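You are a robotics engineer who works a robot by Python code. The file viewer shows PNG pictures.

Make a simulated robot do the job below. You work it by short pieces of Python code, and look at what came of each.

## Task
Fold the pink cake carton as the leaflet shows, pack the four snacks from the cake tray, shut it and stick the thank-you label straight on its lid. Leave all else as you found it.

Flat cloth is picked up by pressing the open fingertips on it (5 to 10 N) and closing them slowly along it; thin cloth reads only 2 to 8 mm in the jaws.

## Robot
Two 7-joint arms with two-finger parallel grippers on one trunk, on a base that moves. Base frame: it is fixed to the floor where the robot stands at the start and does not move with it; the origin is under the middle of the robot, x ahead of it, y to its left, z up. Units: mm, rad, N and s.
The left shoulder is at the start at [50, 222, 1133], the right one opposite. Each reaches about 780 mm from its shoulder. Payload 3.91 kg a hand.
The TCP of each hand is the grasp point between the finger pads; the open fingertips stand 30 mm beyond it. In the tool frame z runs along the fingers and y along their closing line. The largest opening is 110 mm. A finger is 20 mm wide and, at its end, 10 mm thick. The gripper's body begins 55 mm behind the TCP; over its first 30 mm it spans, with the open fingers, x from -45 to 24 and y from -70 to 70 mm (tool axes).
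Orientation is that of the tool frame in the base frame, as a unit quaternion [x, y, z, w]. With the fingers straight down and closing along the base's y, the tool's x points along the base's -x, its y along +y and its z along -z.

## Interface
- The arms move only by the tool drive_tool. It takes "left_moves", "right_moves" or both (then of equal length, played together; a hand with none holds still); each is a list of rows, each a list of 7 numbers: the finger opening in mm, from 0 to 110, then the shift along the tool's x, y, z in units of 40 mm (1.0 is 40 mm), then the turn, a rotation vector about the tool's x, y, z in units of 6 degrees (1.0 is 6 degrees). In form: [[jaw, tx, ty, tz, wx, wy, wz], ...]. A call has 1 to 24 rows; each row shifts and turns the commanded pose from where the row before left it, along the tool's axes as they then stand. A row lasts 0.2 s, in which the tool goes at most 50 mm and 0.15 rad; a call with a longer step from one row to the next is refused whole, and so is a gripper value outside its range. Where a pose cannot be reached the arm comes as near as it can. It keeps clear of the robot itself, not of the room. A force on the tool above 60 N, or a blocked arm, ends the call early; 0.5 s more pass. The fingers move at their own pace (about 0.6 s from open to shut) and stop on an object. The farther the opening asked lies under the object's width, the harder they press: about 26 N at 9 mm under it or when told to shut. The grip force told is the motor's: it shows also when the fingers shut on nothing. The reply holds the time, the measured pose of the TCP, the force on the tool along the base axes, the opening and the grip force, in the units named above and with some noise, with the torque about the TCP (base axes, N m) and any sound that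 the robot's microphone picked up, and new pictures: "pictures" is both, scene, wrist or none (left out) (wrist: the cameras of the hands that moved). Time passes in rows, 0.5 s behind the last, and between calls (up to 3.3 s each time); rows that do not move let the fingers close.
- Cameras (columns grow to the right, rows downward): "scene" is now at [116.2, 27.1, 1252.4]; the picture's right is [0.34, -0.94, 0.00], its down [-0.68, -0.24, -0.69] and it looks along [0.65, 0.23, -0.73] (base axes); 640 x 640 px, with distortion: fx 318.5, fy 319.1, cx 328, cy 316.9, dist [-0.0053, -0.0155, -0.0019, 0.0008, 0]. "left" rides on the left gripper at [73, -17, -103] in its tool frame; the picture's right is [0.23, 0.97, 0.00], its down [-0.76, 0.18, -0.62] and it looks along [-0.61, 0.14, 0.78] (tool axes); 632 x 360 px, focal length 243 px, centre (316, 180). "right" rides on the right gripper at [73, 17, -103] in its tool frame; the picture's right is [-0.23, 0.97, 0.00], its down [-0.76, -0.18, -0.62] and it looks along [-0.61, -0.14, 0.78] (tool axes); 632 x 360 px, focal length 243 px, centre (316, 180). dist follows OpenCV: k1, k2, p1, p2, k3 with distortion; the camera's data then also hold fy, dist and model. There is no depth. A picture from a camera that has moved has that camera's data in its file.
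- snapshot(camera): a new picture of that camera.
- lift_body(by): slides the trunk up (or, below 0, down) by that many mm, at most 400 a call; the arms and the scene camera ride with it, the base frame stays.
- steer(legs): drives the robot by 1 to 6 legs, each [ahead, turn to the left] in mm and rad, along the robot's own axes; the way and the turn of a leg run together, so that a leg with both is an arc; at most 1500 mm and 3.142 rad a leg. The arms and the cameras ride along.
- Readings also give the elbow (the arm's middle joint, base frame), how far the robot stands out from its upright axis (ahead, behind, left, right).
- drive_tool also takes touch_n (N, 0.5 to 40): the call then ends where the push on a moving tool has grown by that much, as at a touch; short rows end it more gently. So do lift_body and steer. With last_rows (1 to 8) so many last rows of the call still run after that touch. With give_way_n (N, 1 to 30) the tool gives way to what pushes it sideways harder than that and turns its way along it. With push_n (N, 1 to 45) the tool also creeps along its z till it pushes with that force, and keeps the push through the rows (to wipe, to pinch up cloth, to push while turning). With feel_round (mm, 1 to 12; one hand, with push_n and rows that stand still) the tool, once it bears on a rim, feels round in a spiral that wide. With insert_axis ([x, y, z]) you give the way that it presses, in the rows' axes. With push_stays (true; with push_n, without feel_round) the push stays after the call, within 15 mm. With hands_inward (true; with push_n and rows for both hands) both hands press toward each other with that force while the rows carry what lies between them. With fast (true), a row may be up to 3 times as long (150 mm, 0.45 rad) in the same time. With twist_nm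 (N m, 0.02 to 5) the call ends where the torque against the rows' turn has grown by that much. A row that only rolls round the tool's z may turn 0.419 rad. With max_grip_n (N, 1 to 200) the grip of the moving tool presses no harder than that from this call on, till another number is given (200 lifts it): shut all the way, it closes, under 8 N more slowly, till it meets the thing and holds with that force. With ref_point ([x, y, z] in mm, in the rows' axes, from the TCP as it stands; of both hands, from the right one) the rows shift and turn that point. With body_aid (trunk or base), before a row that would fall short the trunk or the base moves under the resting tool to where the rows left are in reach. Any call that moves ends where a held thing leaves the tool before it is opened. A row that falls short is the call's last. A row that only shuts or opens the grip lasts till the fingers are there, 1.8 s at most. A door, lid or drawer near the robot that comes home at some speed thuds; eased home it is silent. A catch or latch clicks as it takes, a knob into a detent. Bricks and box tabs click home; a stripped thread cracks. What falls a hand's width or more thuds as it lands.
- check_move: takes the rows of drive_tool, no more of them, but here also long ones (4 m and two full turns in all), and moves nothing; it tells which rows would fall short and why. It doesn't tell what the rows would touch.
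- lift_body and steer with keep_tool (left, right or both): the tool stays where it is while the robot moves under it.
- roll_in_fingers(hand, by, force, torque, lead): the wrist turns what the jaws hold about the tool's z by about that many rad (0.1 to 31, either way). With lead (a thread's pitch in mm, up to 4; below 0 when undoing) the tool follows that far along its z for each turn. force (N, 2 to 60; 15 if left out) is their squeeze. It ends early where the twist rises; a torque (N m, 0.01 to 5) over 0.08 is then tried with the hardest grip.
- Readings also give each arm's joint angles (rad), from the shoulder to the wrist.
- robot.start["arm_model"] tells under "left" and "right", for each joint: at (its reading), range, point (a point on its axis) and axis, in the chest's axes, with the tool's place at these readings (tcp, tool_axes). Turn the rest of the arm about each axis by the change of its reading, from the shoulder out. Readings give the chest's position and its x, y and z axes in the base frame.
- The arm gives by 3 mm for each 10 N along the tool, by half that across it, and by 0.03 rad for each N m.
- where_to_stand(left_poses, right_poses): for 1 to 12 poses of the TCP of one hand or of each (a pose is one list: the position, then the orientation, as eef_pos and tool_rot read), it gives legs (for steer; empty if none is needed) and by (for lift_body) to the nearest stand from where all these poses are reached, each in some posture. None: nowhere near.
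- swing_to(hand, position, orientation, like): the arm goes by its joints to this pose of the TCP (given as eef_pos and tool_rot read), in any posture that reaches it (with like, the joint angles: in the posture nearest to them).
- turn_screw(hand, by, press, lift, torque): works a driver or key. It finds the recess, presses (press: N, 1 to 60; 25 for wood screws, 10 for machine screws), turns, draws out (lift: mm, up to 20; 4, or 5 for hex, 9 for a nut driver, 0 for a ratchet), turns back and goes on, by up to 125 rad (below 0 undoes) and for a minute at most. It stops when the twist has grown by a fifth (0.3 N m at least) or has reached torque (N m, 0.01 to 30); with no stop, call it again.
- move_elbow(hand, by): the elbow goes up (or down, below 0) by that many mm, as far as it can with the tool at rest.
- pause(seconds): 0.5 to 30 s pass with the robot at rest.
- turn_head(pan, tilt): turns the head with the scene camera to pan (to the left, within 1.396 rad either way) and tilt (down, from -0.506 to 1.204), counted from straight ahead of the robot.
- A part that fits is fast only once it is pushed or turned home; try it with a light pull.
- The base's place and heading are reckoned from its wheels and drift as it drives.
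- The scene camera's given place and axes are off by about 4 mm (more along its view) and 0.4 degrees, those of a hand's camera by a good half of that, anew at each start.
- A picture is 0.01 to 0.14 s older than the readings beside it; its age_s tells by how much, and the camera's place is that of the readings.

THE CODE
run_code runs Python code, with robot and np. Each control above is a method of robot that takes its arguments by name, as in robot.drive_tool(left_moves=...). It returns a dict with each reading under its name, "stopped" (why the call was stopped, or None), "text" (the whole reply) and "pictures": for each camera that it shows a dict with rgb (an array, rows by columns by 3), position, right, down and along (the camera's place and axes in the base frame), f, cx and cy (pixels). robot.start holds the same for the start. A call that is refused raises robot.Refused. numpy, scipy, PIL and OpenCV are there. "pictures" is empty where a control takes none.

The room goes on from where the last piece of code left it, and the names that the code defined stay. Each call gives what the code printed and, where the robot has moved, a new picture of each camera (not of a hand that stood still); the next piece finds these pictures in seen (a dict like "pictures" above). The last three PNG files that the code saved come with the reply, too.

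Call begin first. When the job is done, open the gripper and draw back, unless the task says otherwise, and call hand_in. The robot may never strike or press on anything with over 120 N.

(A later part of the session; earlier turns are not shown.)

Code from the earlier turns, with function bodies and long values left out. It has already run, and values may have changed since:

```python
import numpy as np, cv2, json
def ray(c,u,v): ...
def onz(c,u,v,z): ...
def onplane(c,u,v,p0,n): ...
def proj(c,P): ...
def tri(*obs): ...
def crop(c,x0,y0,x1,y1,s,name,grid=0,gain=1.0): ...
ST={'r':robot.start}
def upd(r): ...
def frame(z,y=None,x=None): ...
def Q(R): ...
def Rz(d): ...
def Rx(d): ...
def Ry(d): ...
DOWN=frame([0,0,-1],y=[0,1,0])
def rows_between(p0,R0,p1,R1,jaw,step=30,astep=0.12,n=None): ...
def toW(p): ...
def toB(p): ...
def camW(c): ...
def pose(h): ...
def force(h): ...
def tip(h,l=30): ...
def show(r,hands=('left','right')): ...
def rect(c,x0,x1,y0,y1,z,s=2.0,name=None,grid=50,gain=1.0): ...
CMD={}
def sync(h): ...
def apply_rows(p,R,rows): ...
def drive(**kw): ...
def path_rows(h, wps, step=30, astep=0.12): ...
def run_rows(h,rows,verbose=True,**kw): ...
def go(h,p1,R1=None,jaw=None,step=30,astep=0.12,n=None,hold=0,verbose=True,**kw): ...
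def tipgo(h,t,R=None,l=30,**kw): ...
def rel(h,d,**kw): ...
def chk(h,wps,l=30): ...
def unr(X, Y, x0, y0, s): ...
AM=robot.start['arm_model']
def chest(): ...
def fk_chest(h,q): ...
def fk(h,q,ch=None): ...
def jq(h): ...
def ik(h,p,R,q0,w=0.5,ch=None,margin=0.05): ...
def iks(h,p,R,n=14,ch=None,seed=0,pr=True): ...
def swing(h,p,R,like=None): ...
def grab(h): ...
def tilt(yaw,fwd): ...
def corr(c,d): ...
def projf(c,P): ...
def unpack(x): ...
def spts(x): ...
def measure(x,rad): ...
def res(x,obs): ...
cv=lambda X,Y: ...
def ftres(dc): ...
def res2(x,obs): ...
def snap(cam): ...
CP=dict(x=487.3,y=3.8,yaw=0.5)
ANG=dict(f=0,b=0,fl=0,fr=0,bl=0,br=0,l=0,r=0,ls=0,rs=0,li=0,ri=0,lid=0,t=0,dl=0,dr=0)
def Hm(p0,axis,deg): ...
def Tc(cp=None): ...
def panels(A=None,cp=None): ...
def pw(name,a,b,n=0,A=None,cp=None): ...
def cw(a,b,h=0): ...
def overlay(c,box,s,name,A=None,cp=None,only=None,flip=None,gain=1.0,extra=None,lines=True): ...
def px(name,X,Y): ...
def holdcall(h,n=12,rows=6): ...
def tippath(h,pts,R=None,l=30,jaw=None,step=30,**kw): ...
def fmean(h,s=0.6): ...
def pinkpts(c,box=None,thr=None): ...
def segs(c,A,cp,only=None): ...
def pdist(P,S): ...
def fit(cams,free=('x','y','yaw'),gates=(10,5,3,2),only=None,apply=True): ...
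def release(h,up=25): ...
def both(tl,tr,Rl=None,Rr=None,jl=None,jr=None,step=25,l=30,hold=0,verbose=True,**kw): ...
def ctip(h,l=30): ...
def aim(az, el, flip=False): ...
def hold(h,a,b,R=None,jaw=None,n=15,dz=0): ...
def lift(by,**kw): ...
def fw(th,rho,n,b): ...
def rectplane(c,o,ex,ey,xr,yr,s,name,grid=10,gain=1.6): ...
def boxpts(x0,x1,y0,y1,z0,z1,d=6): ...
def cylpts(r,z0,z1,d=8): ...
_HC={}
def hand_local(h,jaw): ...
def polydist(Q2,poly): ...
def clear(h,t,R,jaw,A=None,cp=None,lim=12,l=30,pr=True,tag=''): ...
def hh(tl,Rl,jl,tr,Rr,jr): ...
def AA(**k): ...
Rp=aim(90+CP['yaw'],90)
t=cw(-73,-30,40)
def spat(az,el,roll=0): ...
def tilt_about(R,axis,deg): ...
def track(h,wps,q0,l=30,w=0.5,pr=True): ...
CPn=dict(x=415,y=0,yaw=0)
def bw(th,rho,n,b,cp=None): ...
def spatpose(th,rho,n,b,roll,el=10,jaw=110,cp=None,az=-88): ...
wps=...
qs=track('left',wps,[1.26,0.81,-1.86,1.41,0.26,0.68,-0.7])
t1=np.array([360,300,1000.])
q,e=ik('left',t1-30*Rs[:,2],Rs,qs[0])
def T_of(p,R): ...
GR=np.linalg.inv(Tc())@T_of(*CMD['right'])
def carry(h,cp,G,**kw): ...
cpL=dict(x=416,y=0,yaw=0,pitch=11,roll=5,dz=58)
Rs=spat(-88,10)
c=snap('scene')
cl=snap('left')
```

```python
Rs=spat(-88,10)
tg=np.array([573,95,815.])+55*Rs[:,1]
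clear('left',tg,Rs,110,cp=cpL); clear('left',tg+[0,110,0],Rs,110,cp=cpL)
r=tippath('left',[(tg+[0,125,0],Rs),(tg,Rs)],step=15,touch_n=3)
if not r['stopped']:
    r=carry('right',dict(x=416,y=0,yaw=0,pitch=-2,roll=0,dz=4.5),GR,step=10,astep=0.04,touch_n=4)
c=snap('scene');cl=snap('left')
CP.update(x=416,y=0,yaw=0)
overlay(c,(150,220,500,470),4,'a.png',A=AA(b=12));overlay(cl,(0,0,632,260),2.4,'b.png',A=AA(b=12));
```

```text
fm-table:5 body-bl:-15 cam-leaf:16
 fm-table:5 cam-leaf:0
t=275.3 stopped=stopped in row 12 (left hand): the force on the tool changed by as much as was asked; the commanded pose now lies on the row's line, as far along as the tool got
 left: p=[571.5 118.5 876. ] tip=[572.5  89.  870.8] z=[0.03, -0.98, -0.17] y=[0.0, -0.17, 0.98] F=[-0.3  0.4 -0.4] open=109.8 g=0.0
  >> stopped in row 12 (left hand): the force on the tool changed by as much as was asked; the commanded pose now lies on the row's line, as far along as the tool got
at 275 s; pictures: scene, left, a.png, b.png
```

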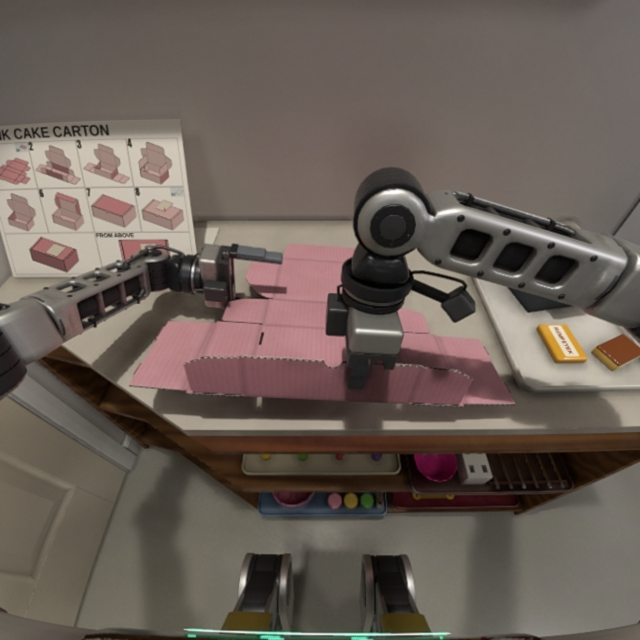

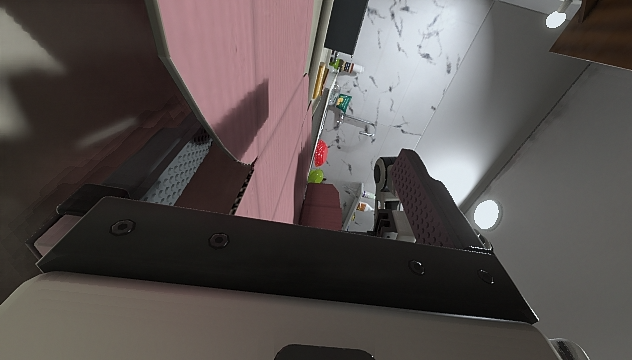

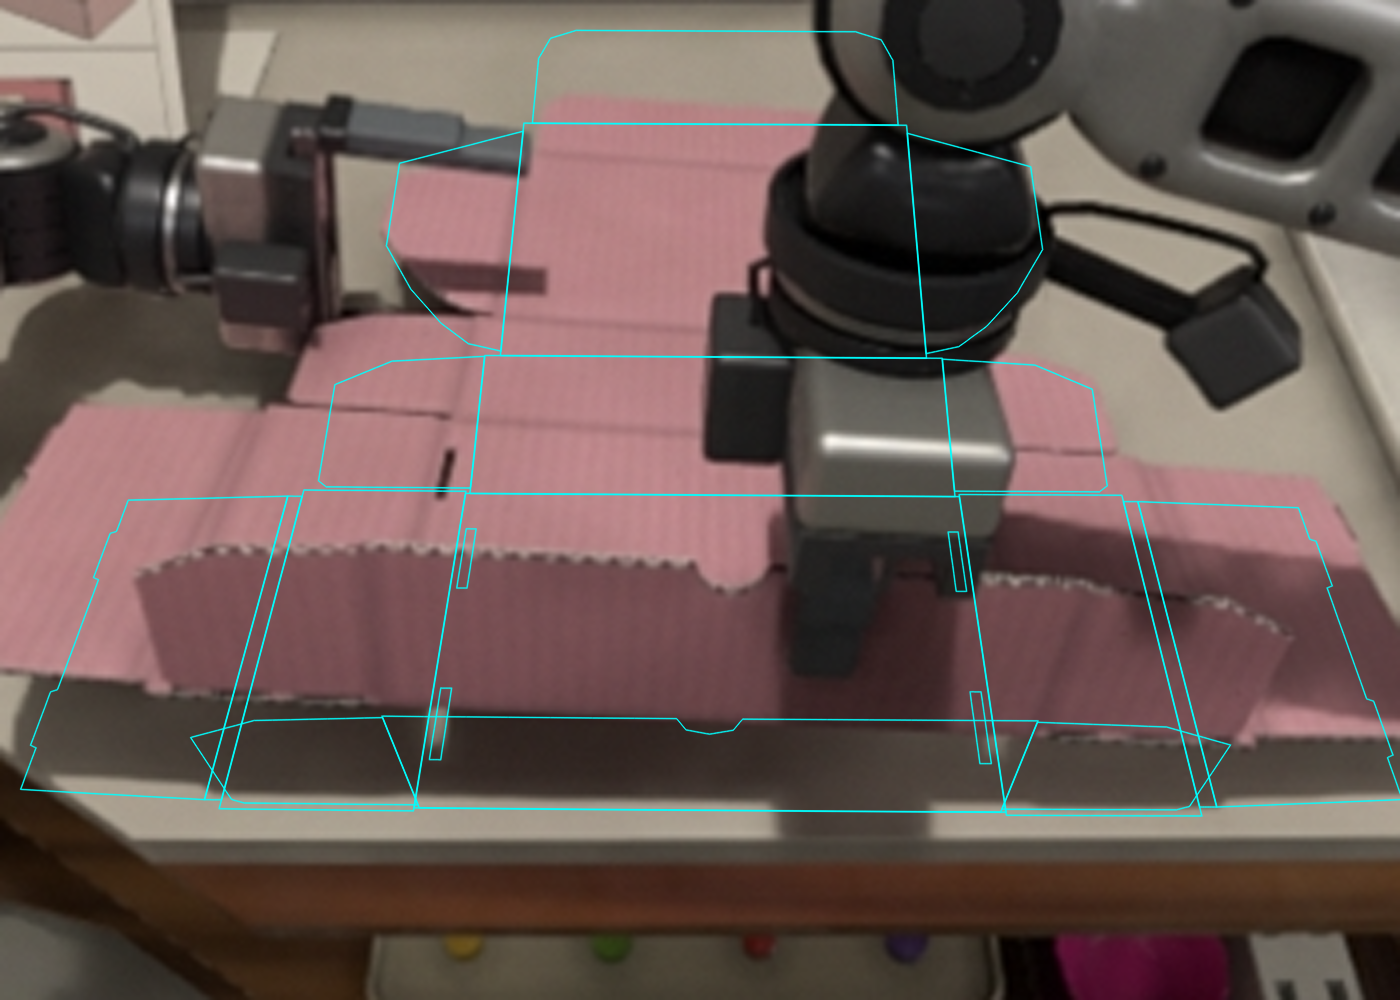

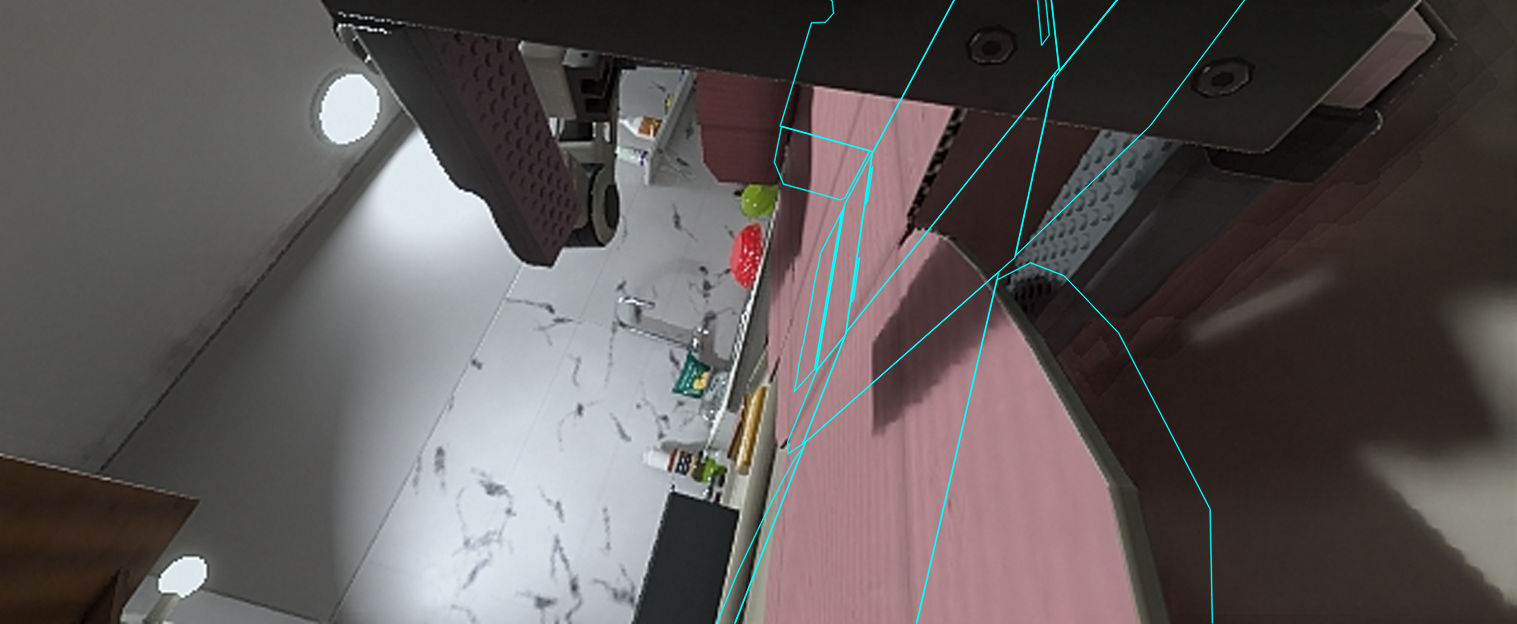

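```python
r=rel('left',[1,4,-1],verbose=False)
r=carry('right',dict(x=416,y=0,yaw=0,pitch=-2,roll=1,dz=7),GR,step=10,astep=0.04,touch_n=4)
c=snap('scene');cl=snap('left')
overlay(c,(150,220,500,470),4,'a.png',A=AA(b=12));overlay(cl,(0,0,632,260),2.4,'b.png',A=AA(b=12));show(ST['r'])
```

```text
t=279.0 stopped=None
 right: p=[339.4 -31.6 873.5] tip=[340.5 -31.2 843.5] z=[0.03, 0.02, -1.0] y=[-1.0, -0.0, -0.03] F=[ 0.6  0.3 -0.6] open=2.7 g=25.7
t=279.0 stopped=None
 left: p=[573.2 123.8 873. ] tip=[574.2  94.3 867.8] z=[0.03, -0.98, -0.17] y=[0.0, -0.17, 0.98] F=[ 0.2  0.5 -0.4] open=109.8 g=0.0
 right: p=[339.4 -31.6 873.5] tip=[340.5 -31.2 843.5] z=[0.03, 0.02, -1.0] y=[-1.0, -0.0, -0.03] F=[ 0.6  0.3 -0.6] open=2.7 g=25.7
at 279 s; pictures: scene, right, left, a.png, b.png
```

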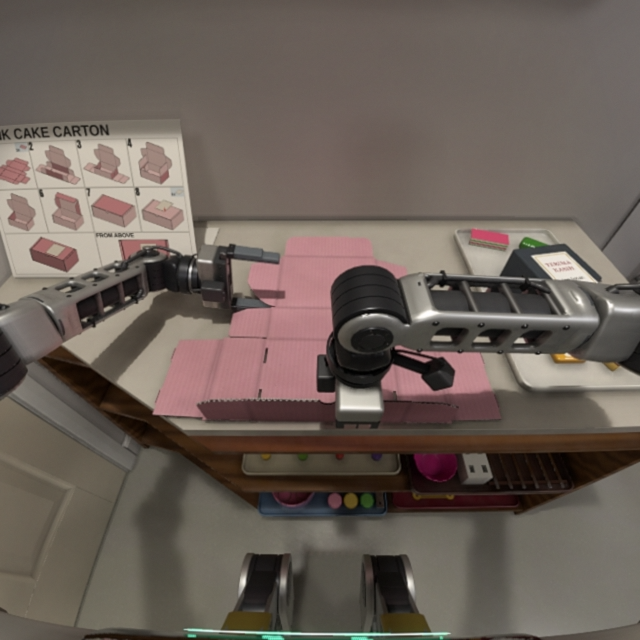

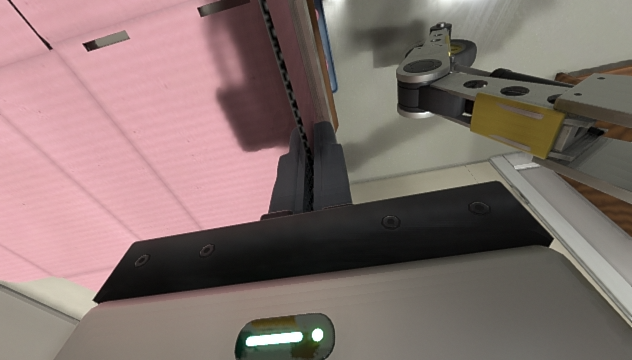

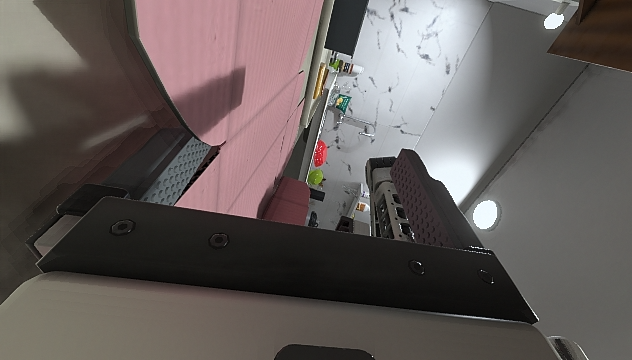

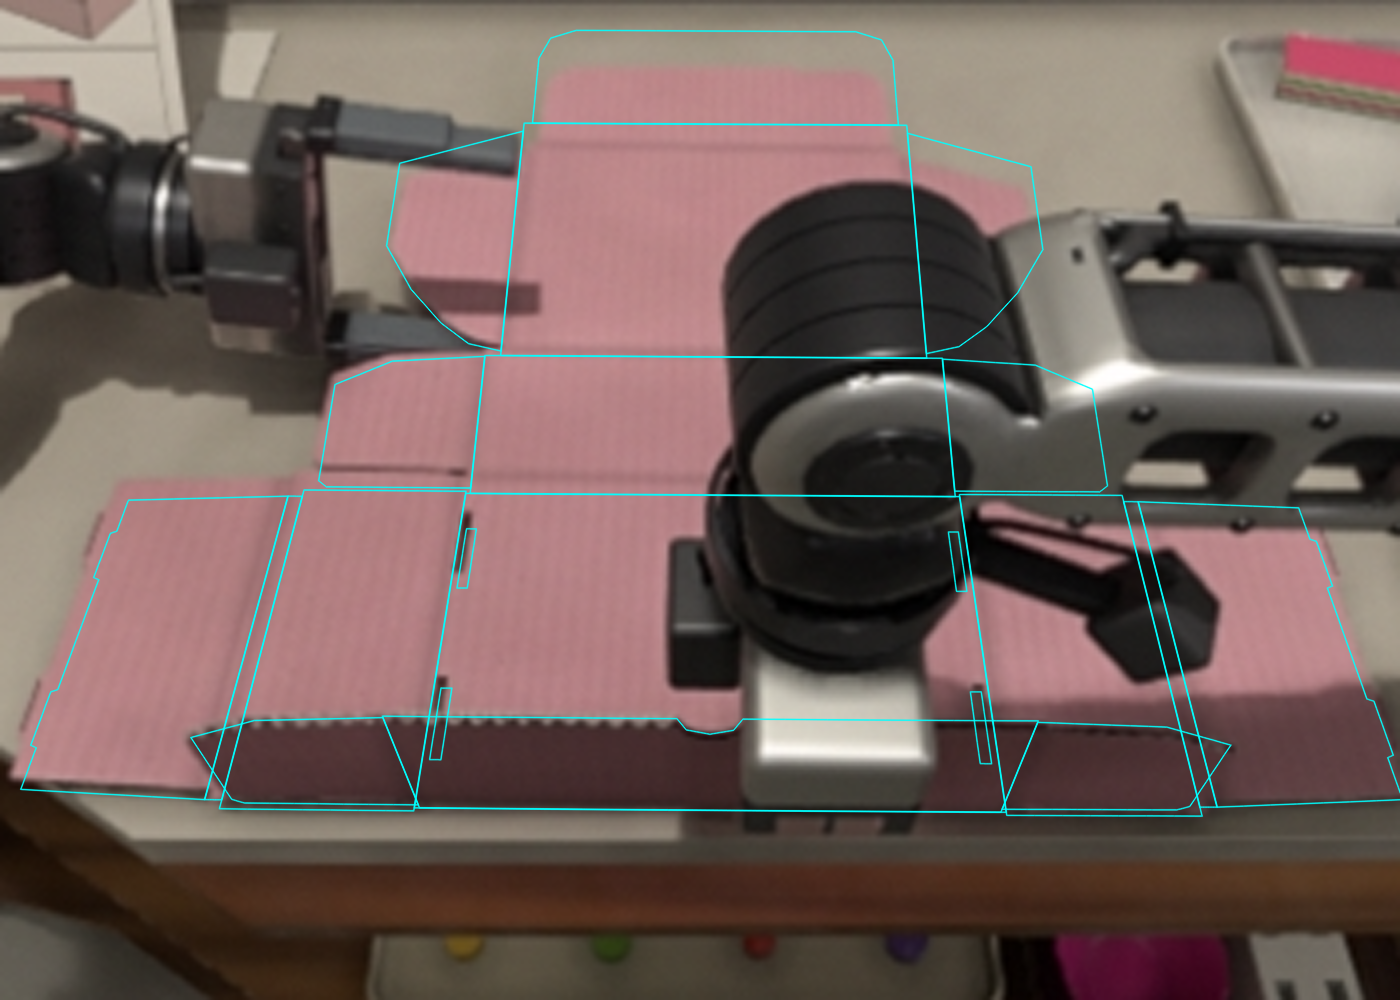

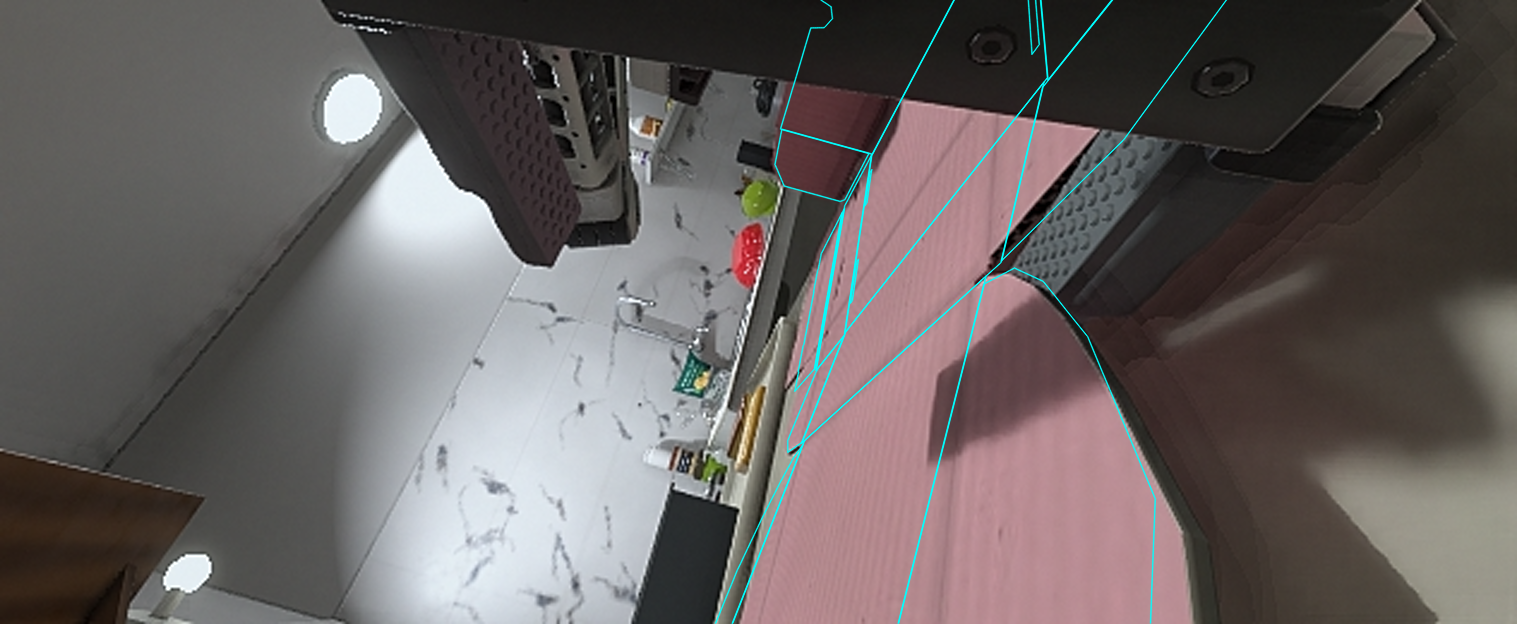

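```python
def hand_local(h,jaw):
    k=(h,round(jaw))
    if k not in _HC:
        j=jaw/2;s=-1 if h=='left' else 1;P={}
        for n,g in(('fp',1),('fm',-1)):
            P[n]=np.vstack([boxpts(-10,10,g*j,g*(j+10),0,30,3),boxpts(-11,11,g*j,g*(j+13.5),-55,0,3.5)])
        P['body']=np.vstack([boxpts(-24,24,-55,55,-106,-55,6),boxpts(-45,-24,-30,30,-106,-58,6),boxpts(-18,18,-max(j+15,20),max(j+15,20),-72,-51,6),cylpts(33,-165,-106),cylpts(42,-222,-165)])
        P['cam']=np.vstack([boxpts(62,104,s*20-20,s*20+20,-136,-96,7),boxpts(30,75,s*14-8,s*14+8,-145,-115,7)])
        _HC[k]=P
    return _HC[k]
_HC.clear()
r=rel('left',[3,-17,0],step=5,touch_n=3)
r=carry('right',dict(x=416,y=0,yaw=0,pitch=-3,roll=1,dz=5.5),GR,step=10,astep=0.04,touch_n=4)
r=rel('right',[0,0,0],jaw=30,hold=2,verbose=False)
r=rel('right',[0,0,55],verbose=False)
r=tippath('right',[([410,-15,900],aim(45,90),70),([412,-10,890],DOWN,70)],verbose=False)
r=tipgo('right',[412,-10,820],DOWN,verbose=False)
r=tipgo('right',[412,-10,805],DOWN,step=4,verbose=False)
r=holdcall('right',20,6)
c=snap('scene');cl=snap('left');ANG['b']=12;fit([c],('x','y','yaw','b'),gates=(5,3,2))
overlay(c,(150,220,500,470),4,'a.png');overlay(cl,(0,0,632,260),2.4,'b.png');
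```

```text
t=280.3 stopped=None
 left: p=[576.  107.  874.3] tip=[577.   77.5 869. ] z=[0.03, -0.98, -0.18] y=[0.0, -0.18, 0.98] F=[ 0.3 -0.1 -0.3] open=109.8 g=0.1
t=280.9 stopped=None
 right: p=[336.8 -32.  869.6] tip=[338.3 -31.5 839.6] z=[0.05, 0.02, -1.0] y=[-1.0, -0.0, -0.05] F=[ 0.9  0.8 -1.1] open=2.7 g=25.8
t=289.6 stopped=None
 right: p=[411.4 -10.1 832.4] tip=[411.6 -10.1 802.4] z=[0.0, -0.0, -1.0] y=[0.0, 1.0, -0.0] F=[-0.8 -2.8 19.7] open=69.9 g=0.0
{'x': 415.3, 'y': -0.9, 'yaw': -0.2, 'b': 12.8} n [938] of [2986] med 0.41
at 290 s; pictures: scene, right, left, a.png, b.png
```

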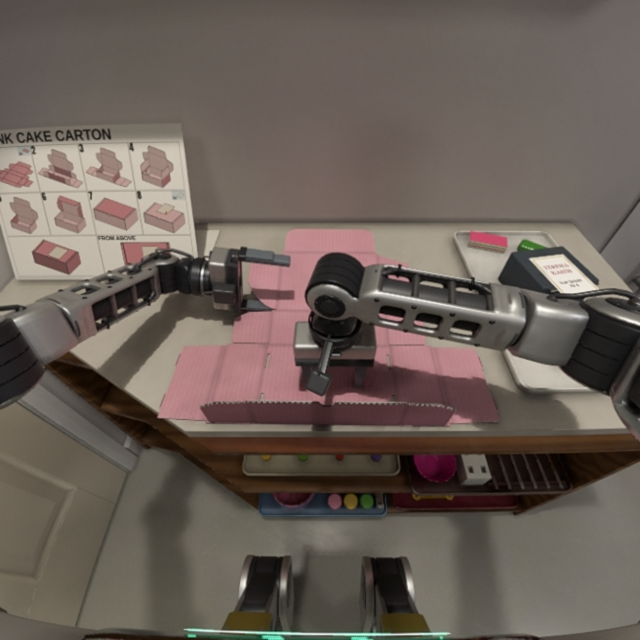

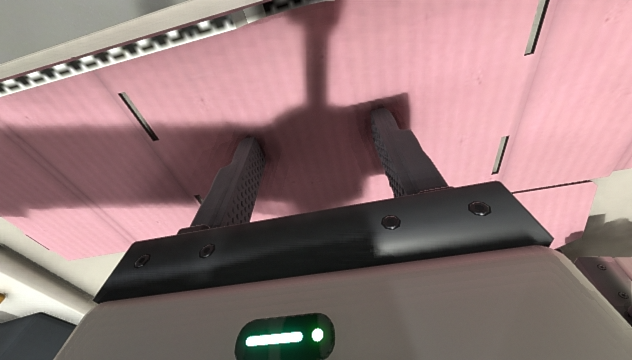

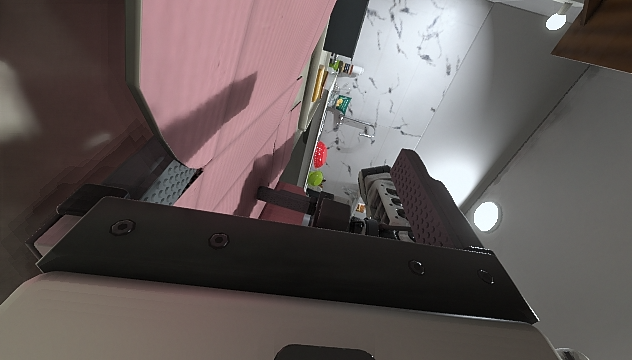

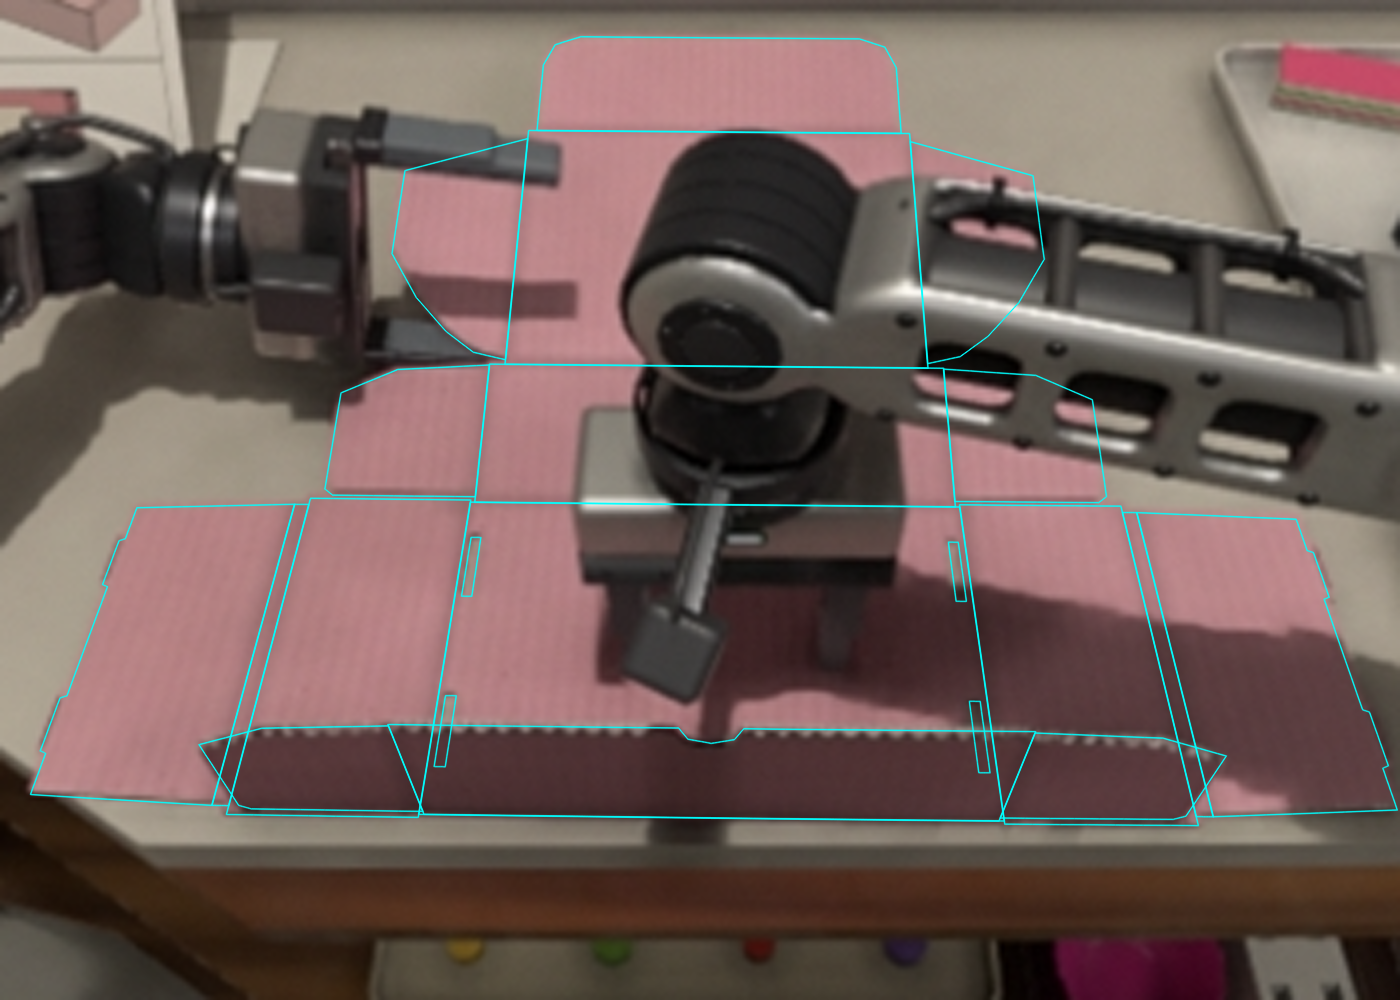

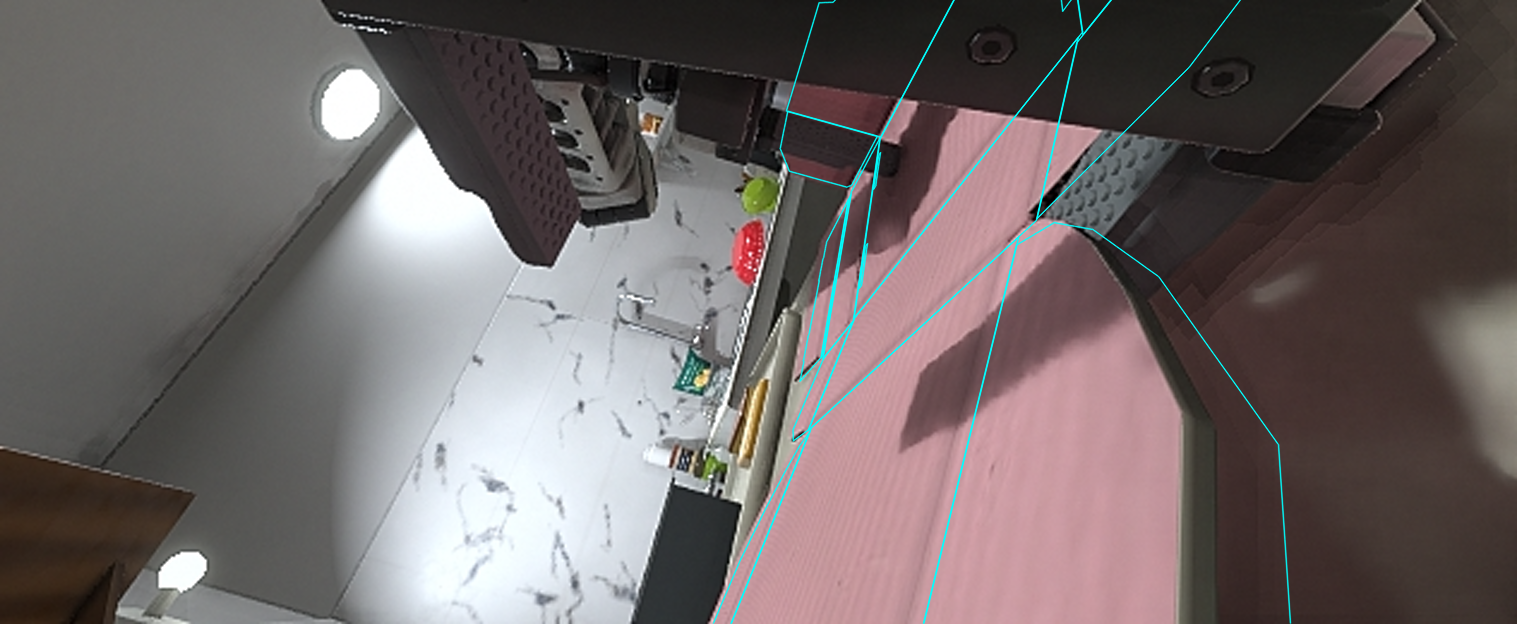

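```python
def sp(th): return spatpose(th,89,8,87,max(0,0.85*th-12))
for th in(14,30,55,75,90,98):
    t_,R_=sp(th); clear('left',t_,R_,110,AA(b=th),tag=str(th)+' hh='+str(hh(t_,R_,110,tip('right'),DOWN,70)))
clear('right',tip('right'),DOWN,70,AA(b=100,lid=8))
r=tippath('left',[sp(th) for th in(17,22,28,34,41,48,55)]);print(fmean('left'))
c=snap('scene');cl=snap('left');ANG['b']=53;fit([c],('b','lid'),gates=(8,5,3,2))
overlay(c,(150,120,500,470),3.5,'a.png');overlay(cl,(0,0,632,260),2.4,'b.png');
```

```text
14 hh=119 fm-table:5 fm-b:6 fm-lid:2 fm-bl:6 fm-dl:-1 body-bl:7
30 hh=89 fm-b:6 fm-lid:1 fm-bl:6 fm-dl:-2 body-bl:6
55 hh=46 fm-b:7 fm-lid:1 fm-bl:6 fm-dl:-2 body-bl:6
75 hh=22 fm-b:7 fm-lid:0 fm-bl:6 fm-dl:-3 body-bl:7
90 hh=20 fm-b:7 fm-lid:-0 fm-bl:6 fm-dl:-4 body-bl:7
98 hh=23 fm-b:7 fm-lid:-0 fm-bl:6 fm-dl:-4 body-bl:7
 fp-table:2 fp-base:-0 fm-table:2 fm-base:-0 body-lid:-15 body-t:-13
t=291.4 stopped=None
 left: p=[511.2 105.4 914.4] tip=[515.2  75.9 910.8] z=[0.13, -0.98, -0.12] y=[-0.56, -0.17, 0.81] F=[ 1.7  0.2 -4. ] open=109.8 g=0.1
[ 1.8  1.3 -4.2]
{'b': 53.1, 'lid': 5.4} n [976] of [3104] med 0.49
at 292 s; pictures: scene, left, a.png, b.png
```

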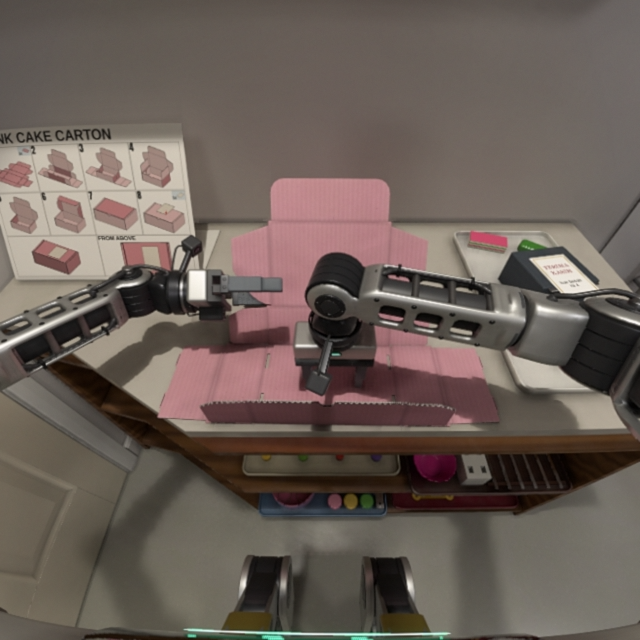

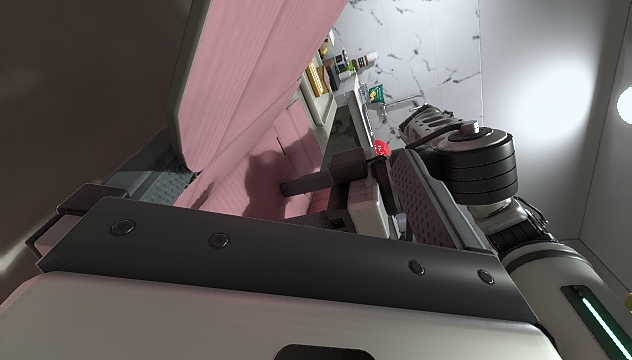

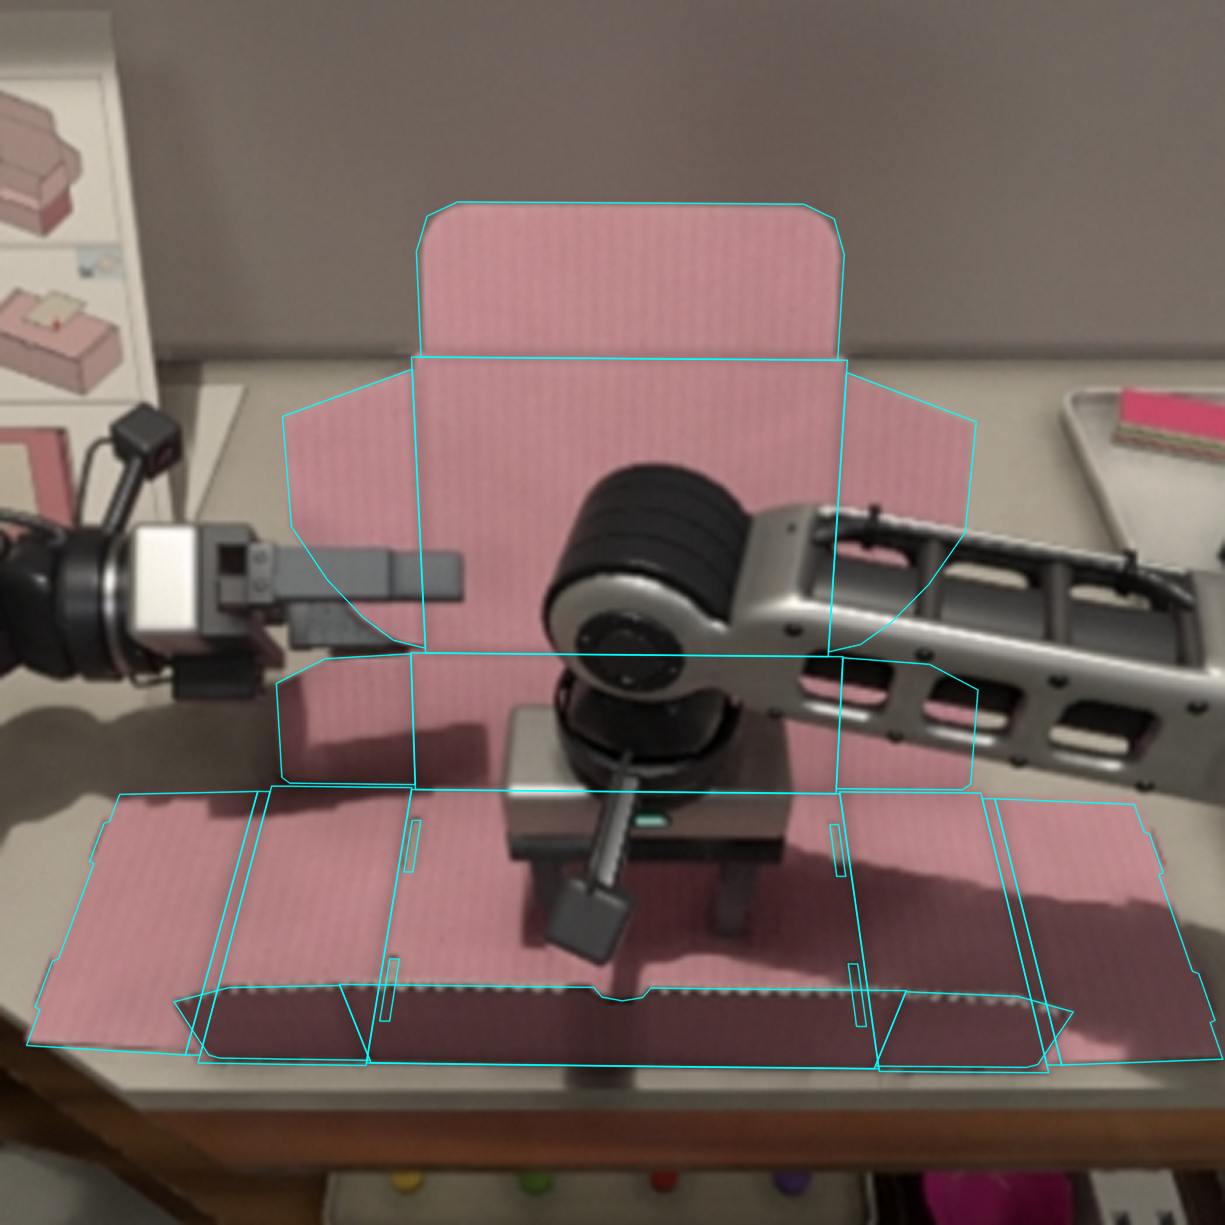

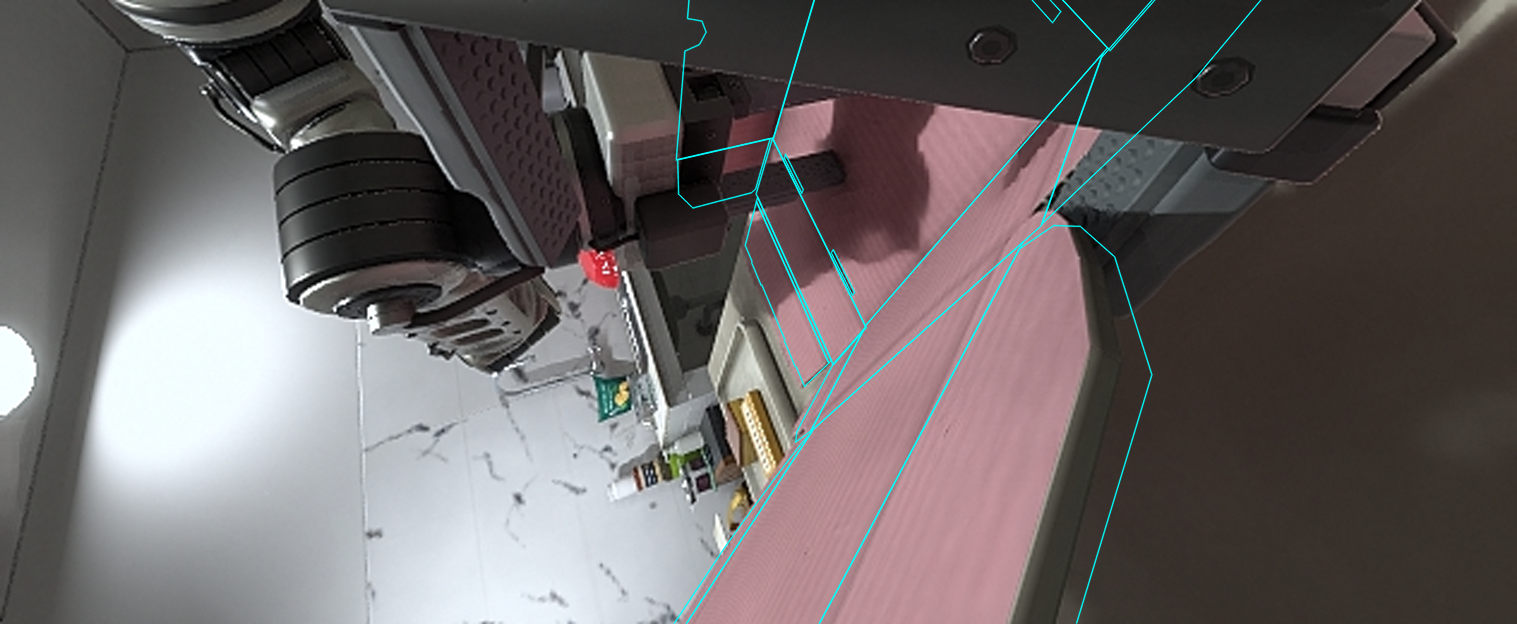

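```python
def sp(th,rho=87): return spatpose(th,rho,8,87,max(0,0.85*th-12))
r=tippath('left',[sp(th) for th in(61,68,75,82,88,93)]);print(fmean('left'))
c=snap('scene');cl=snap('left');ANG['b']=90;fit([c],('b','lid'),gates=(8,5,3,2));fit([c],('x','y','yaw','b','lid'),gates=(3,2))
overlay(c,(150,60,500,470),3,'a.png')
r=tippath('left',[sp(th,89) for th in(85,75,65,55,45)])
c=snap('scene');cl=snap('left');ANG['b']=56;ANG['lid']=-2;fit([c],('b','lid'),gates=(10,8,5,3,2))
overlay(c,(150,60,500,470),3,'b.png');
```

```text
t=293.6 stopped=None
 left: p=[437.5 106.7 911.5] tip=[443.   77.3 910.5] z=[0.18, -0.98, -0.03] y=[-0.91, -0.18, 0.38] F=[ 3.5  2.3 -1.7] open=109.8 g=0.1
[ 2.8  2.4 -1.4]
{'b': 97.3, 'lid': -3.4} n [1098] of [3089] med 0.57
{'x': 415.0, 'y': -0.6, 'yaw': -0.1, 'b': 97.0, 'lid': -3.1} n [1139] of [3089] med 0.59
t=297.0 stopped=None
 left: p=[529.5 105.3 909.4] tip=[532.6  75.8 905.3] z=[0.11, -0.99, -0.14] y=[-0.44, -0.17, 0.88] F=[ 0.3 -0.   0.2] open=109.8 g=0.1
{'b': 52.1, 'lid': 6.0} n [1010] of [3116] med 0.51
at 297 s; pictures: scene, left, a.png, b.png
```

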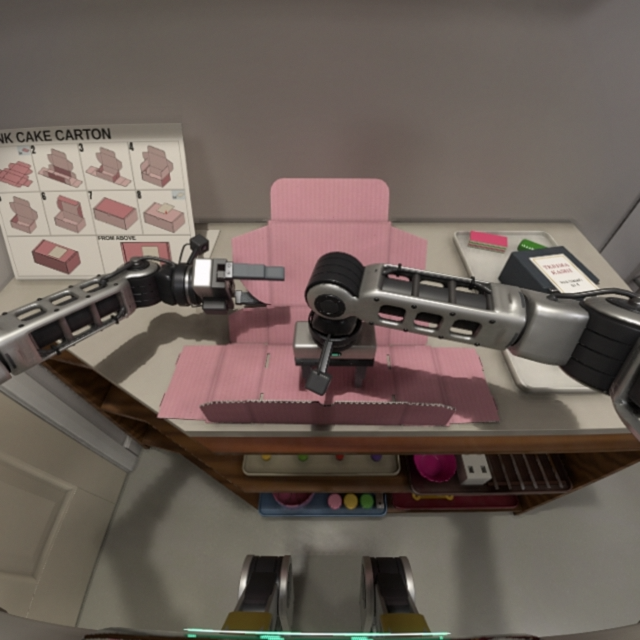

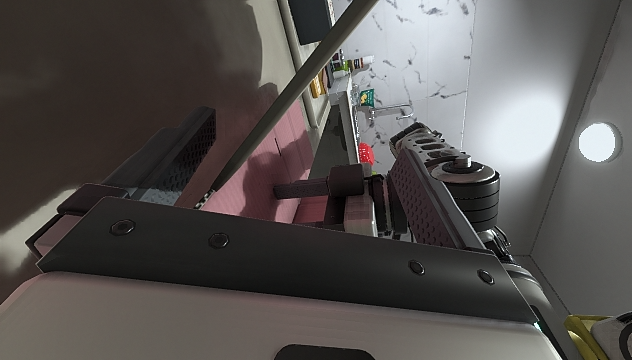

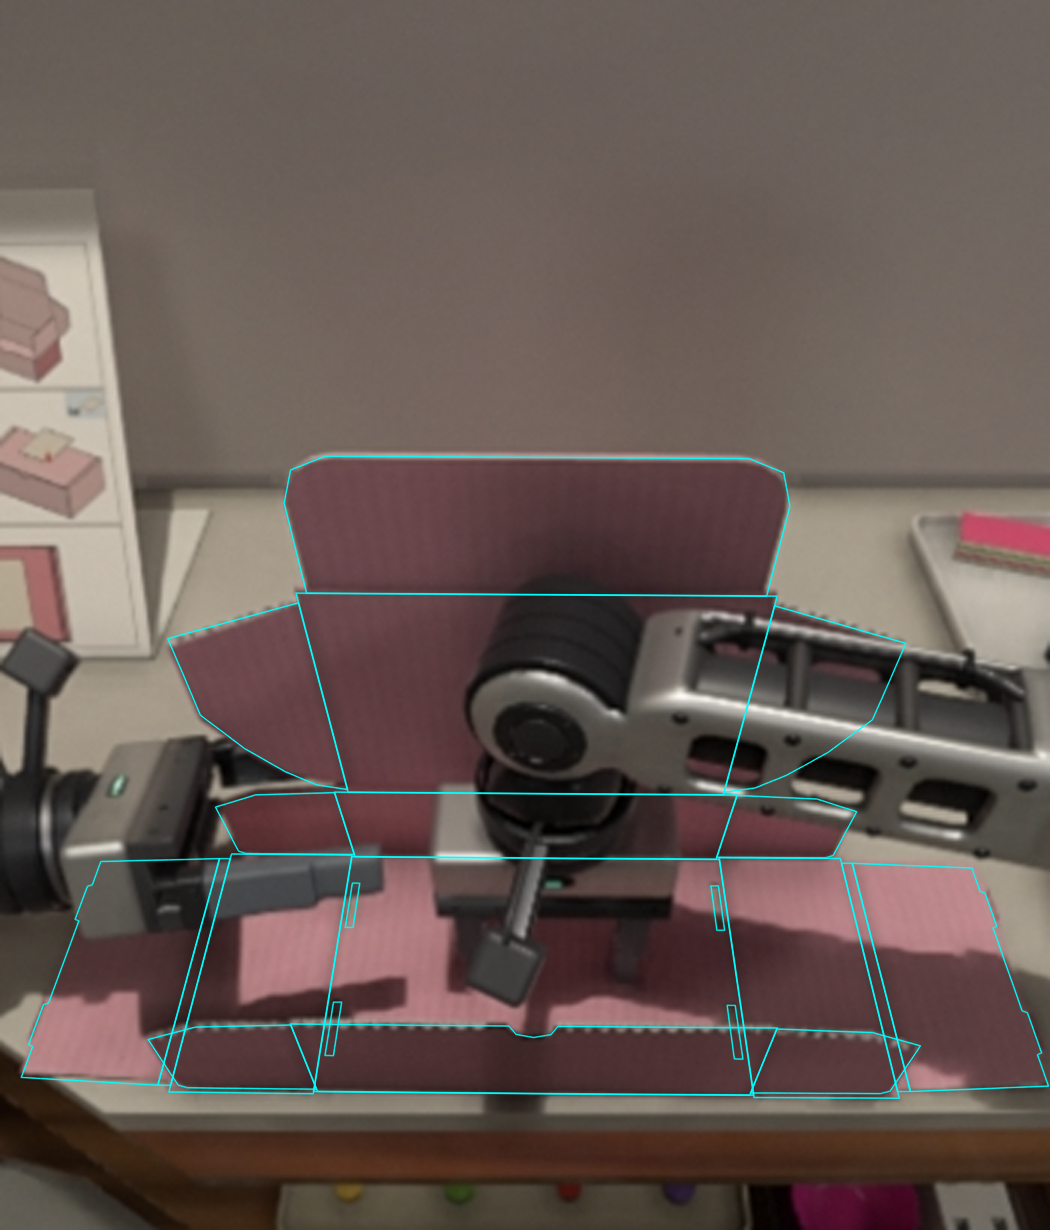

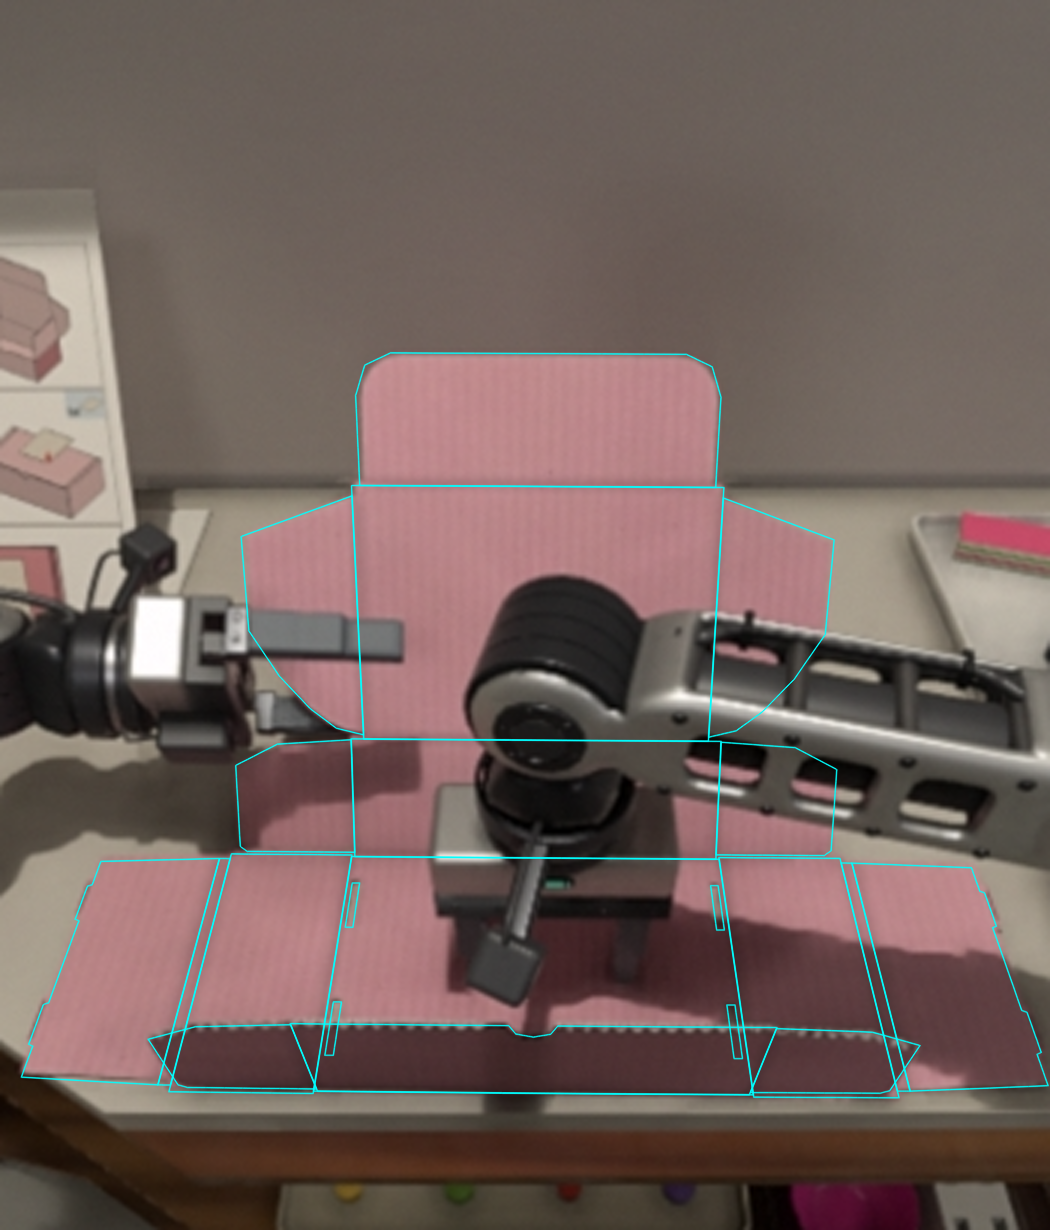

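```python
def release(h,up=25):
    sync(h); F=force(h); p,R=CMD[h]
    CMD[h]=(p-np.array([0,0,0.42*max(F[2],0)]),R)
    r=go(h,p+[0,0,12],verbose=False,hold=1); sync(h)
    if up>12: r=go(h,p+[0,0,up],verbose=False)
    return r
def sp(th,rho=87,n=8): return spatpose(th,rho,n,87,min(76,max(0,0.85*th-12)))
Rh=aim(90,90);th_=cw(0,-226,3)
for th in(60,90,105,120,130,137):
    t_,R_=sp(th,n=8+max(0,th-100)*0.2); clear('left',t_,R_,110,AA(b=th,lid=0),tag=str(th)); clear('right',th_,Rh,100,AA(b=th,lid=0),tag='   R')
_=track('left',[sp(th) for th in(60,90,105,120,137)],jq('left'))
release('right',40)
r=tippath('right',[([412,-120,900],DOWN,70),([413,-215,880],aim(45,90),100),([414,-226,860],Rh,100)],verbose=False)
r=hold('right',0,-226,R=Rh,jaw=100,n=35)
c=snap('scene');ANG['b']=56;ANG['lid']=0;fit([c],('x','y','yaw','b'),gates=(5,3,2))
overlay(c,(150,120,520,470),3.5,'a.png');
```

```text
60 fm-b:5 fm-lid:1 fm-bl:4 fm-dl:-2 body-bl:5
   R fp-table:3 fp-ri:1 fm-table:3 fm-ri:1
90 fm-b:5 fm-lid:-0 fm-bl:4 fm-dl:-3 body-bl:5
   R fp-table:3 fp-ri:1 fm-table:3 fm-ri:1
105 fm-b:5 fm-lid:0 fm-bl:5 fm-dl:-3 body-bl:5
   R fp-table:3 fp-ri:1 fm-table:3 fm-ri:1
120 fm-b:7 fm-lid:2 fm-bl:7 fm-dl:-2 body-fl:1 body-bl:8 body-dl:4
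   R fp-table:3 fp-ri:1 fm-table:3 fm-ri:1
130 fm-b:8 fm-lid:3 fm-bl:7 fm-dl:-1 body-fl:-11 body-bl:11 body-dl:-0
   R fp-table:3 fp-ri:1 fm-table:3 fm-ri:1
137 fm-b:9 fm-lid:4 fm-bl:8 fm-dl:-0 body-fl:-14 body-dl:-7
   R fp-table:3 fp-ri:1 fm-table:3 fm-ri:1
[505.  77. 915.] [0.79, 0.83, -1.13, 1.46, -0.45, 0.86, -0.87] err 0.0 elbow [ 229.9  429.3 1008.7]
[448.  77. 912.] [0.51, 0.91, -0.94, 1.7, -0.46, 0.76, -1.37] err 0.0 elbow [176.1 448.4 989.2]
[421.  77. 901.] [0.36, 0.92, -0.85, 1.75, -0.47, 0.77, -1.64] err 0.0 elbow [151.2 449.5 977.1]
[399.  77. 894.] [0.29, 0.95, -0.83, 1.81, -0.45, 0.75, -1.69] err 0.0 elbow [136.3 455.2 978.4]
[378.  77. 880.] [0.21, 0.96, -0.82, 1.83, -0.44, 0.74, -1.76] err 0.0 elbow [121.4 457.6 976.6]
t=305.3 stopped=None
 right: p=[ 413.8 -228.   832.2] tip=[ 413.8 -227.9  802.2] z=[0.0, 0.0, -1.0] y=[-1.0, -0.01, -0.0] F=[-6.5 -4.5 36.8] open=99.6 g=0.0
{'x': 415.3, 'y': -0.1, 'yaw': -0.4, 'b': 55.8} n [957] of [2744] med 0.41
at 305 s; pictures: scene, right, a.png
```

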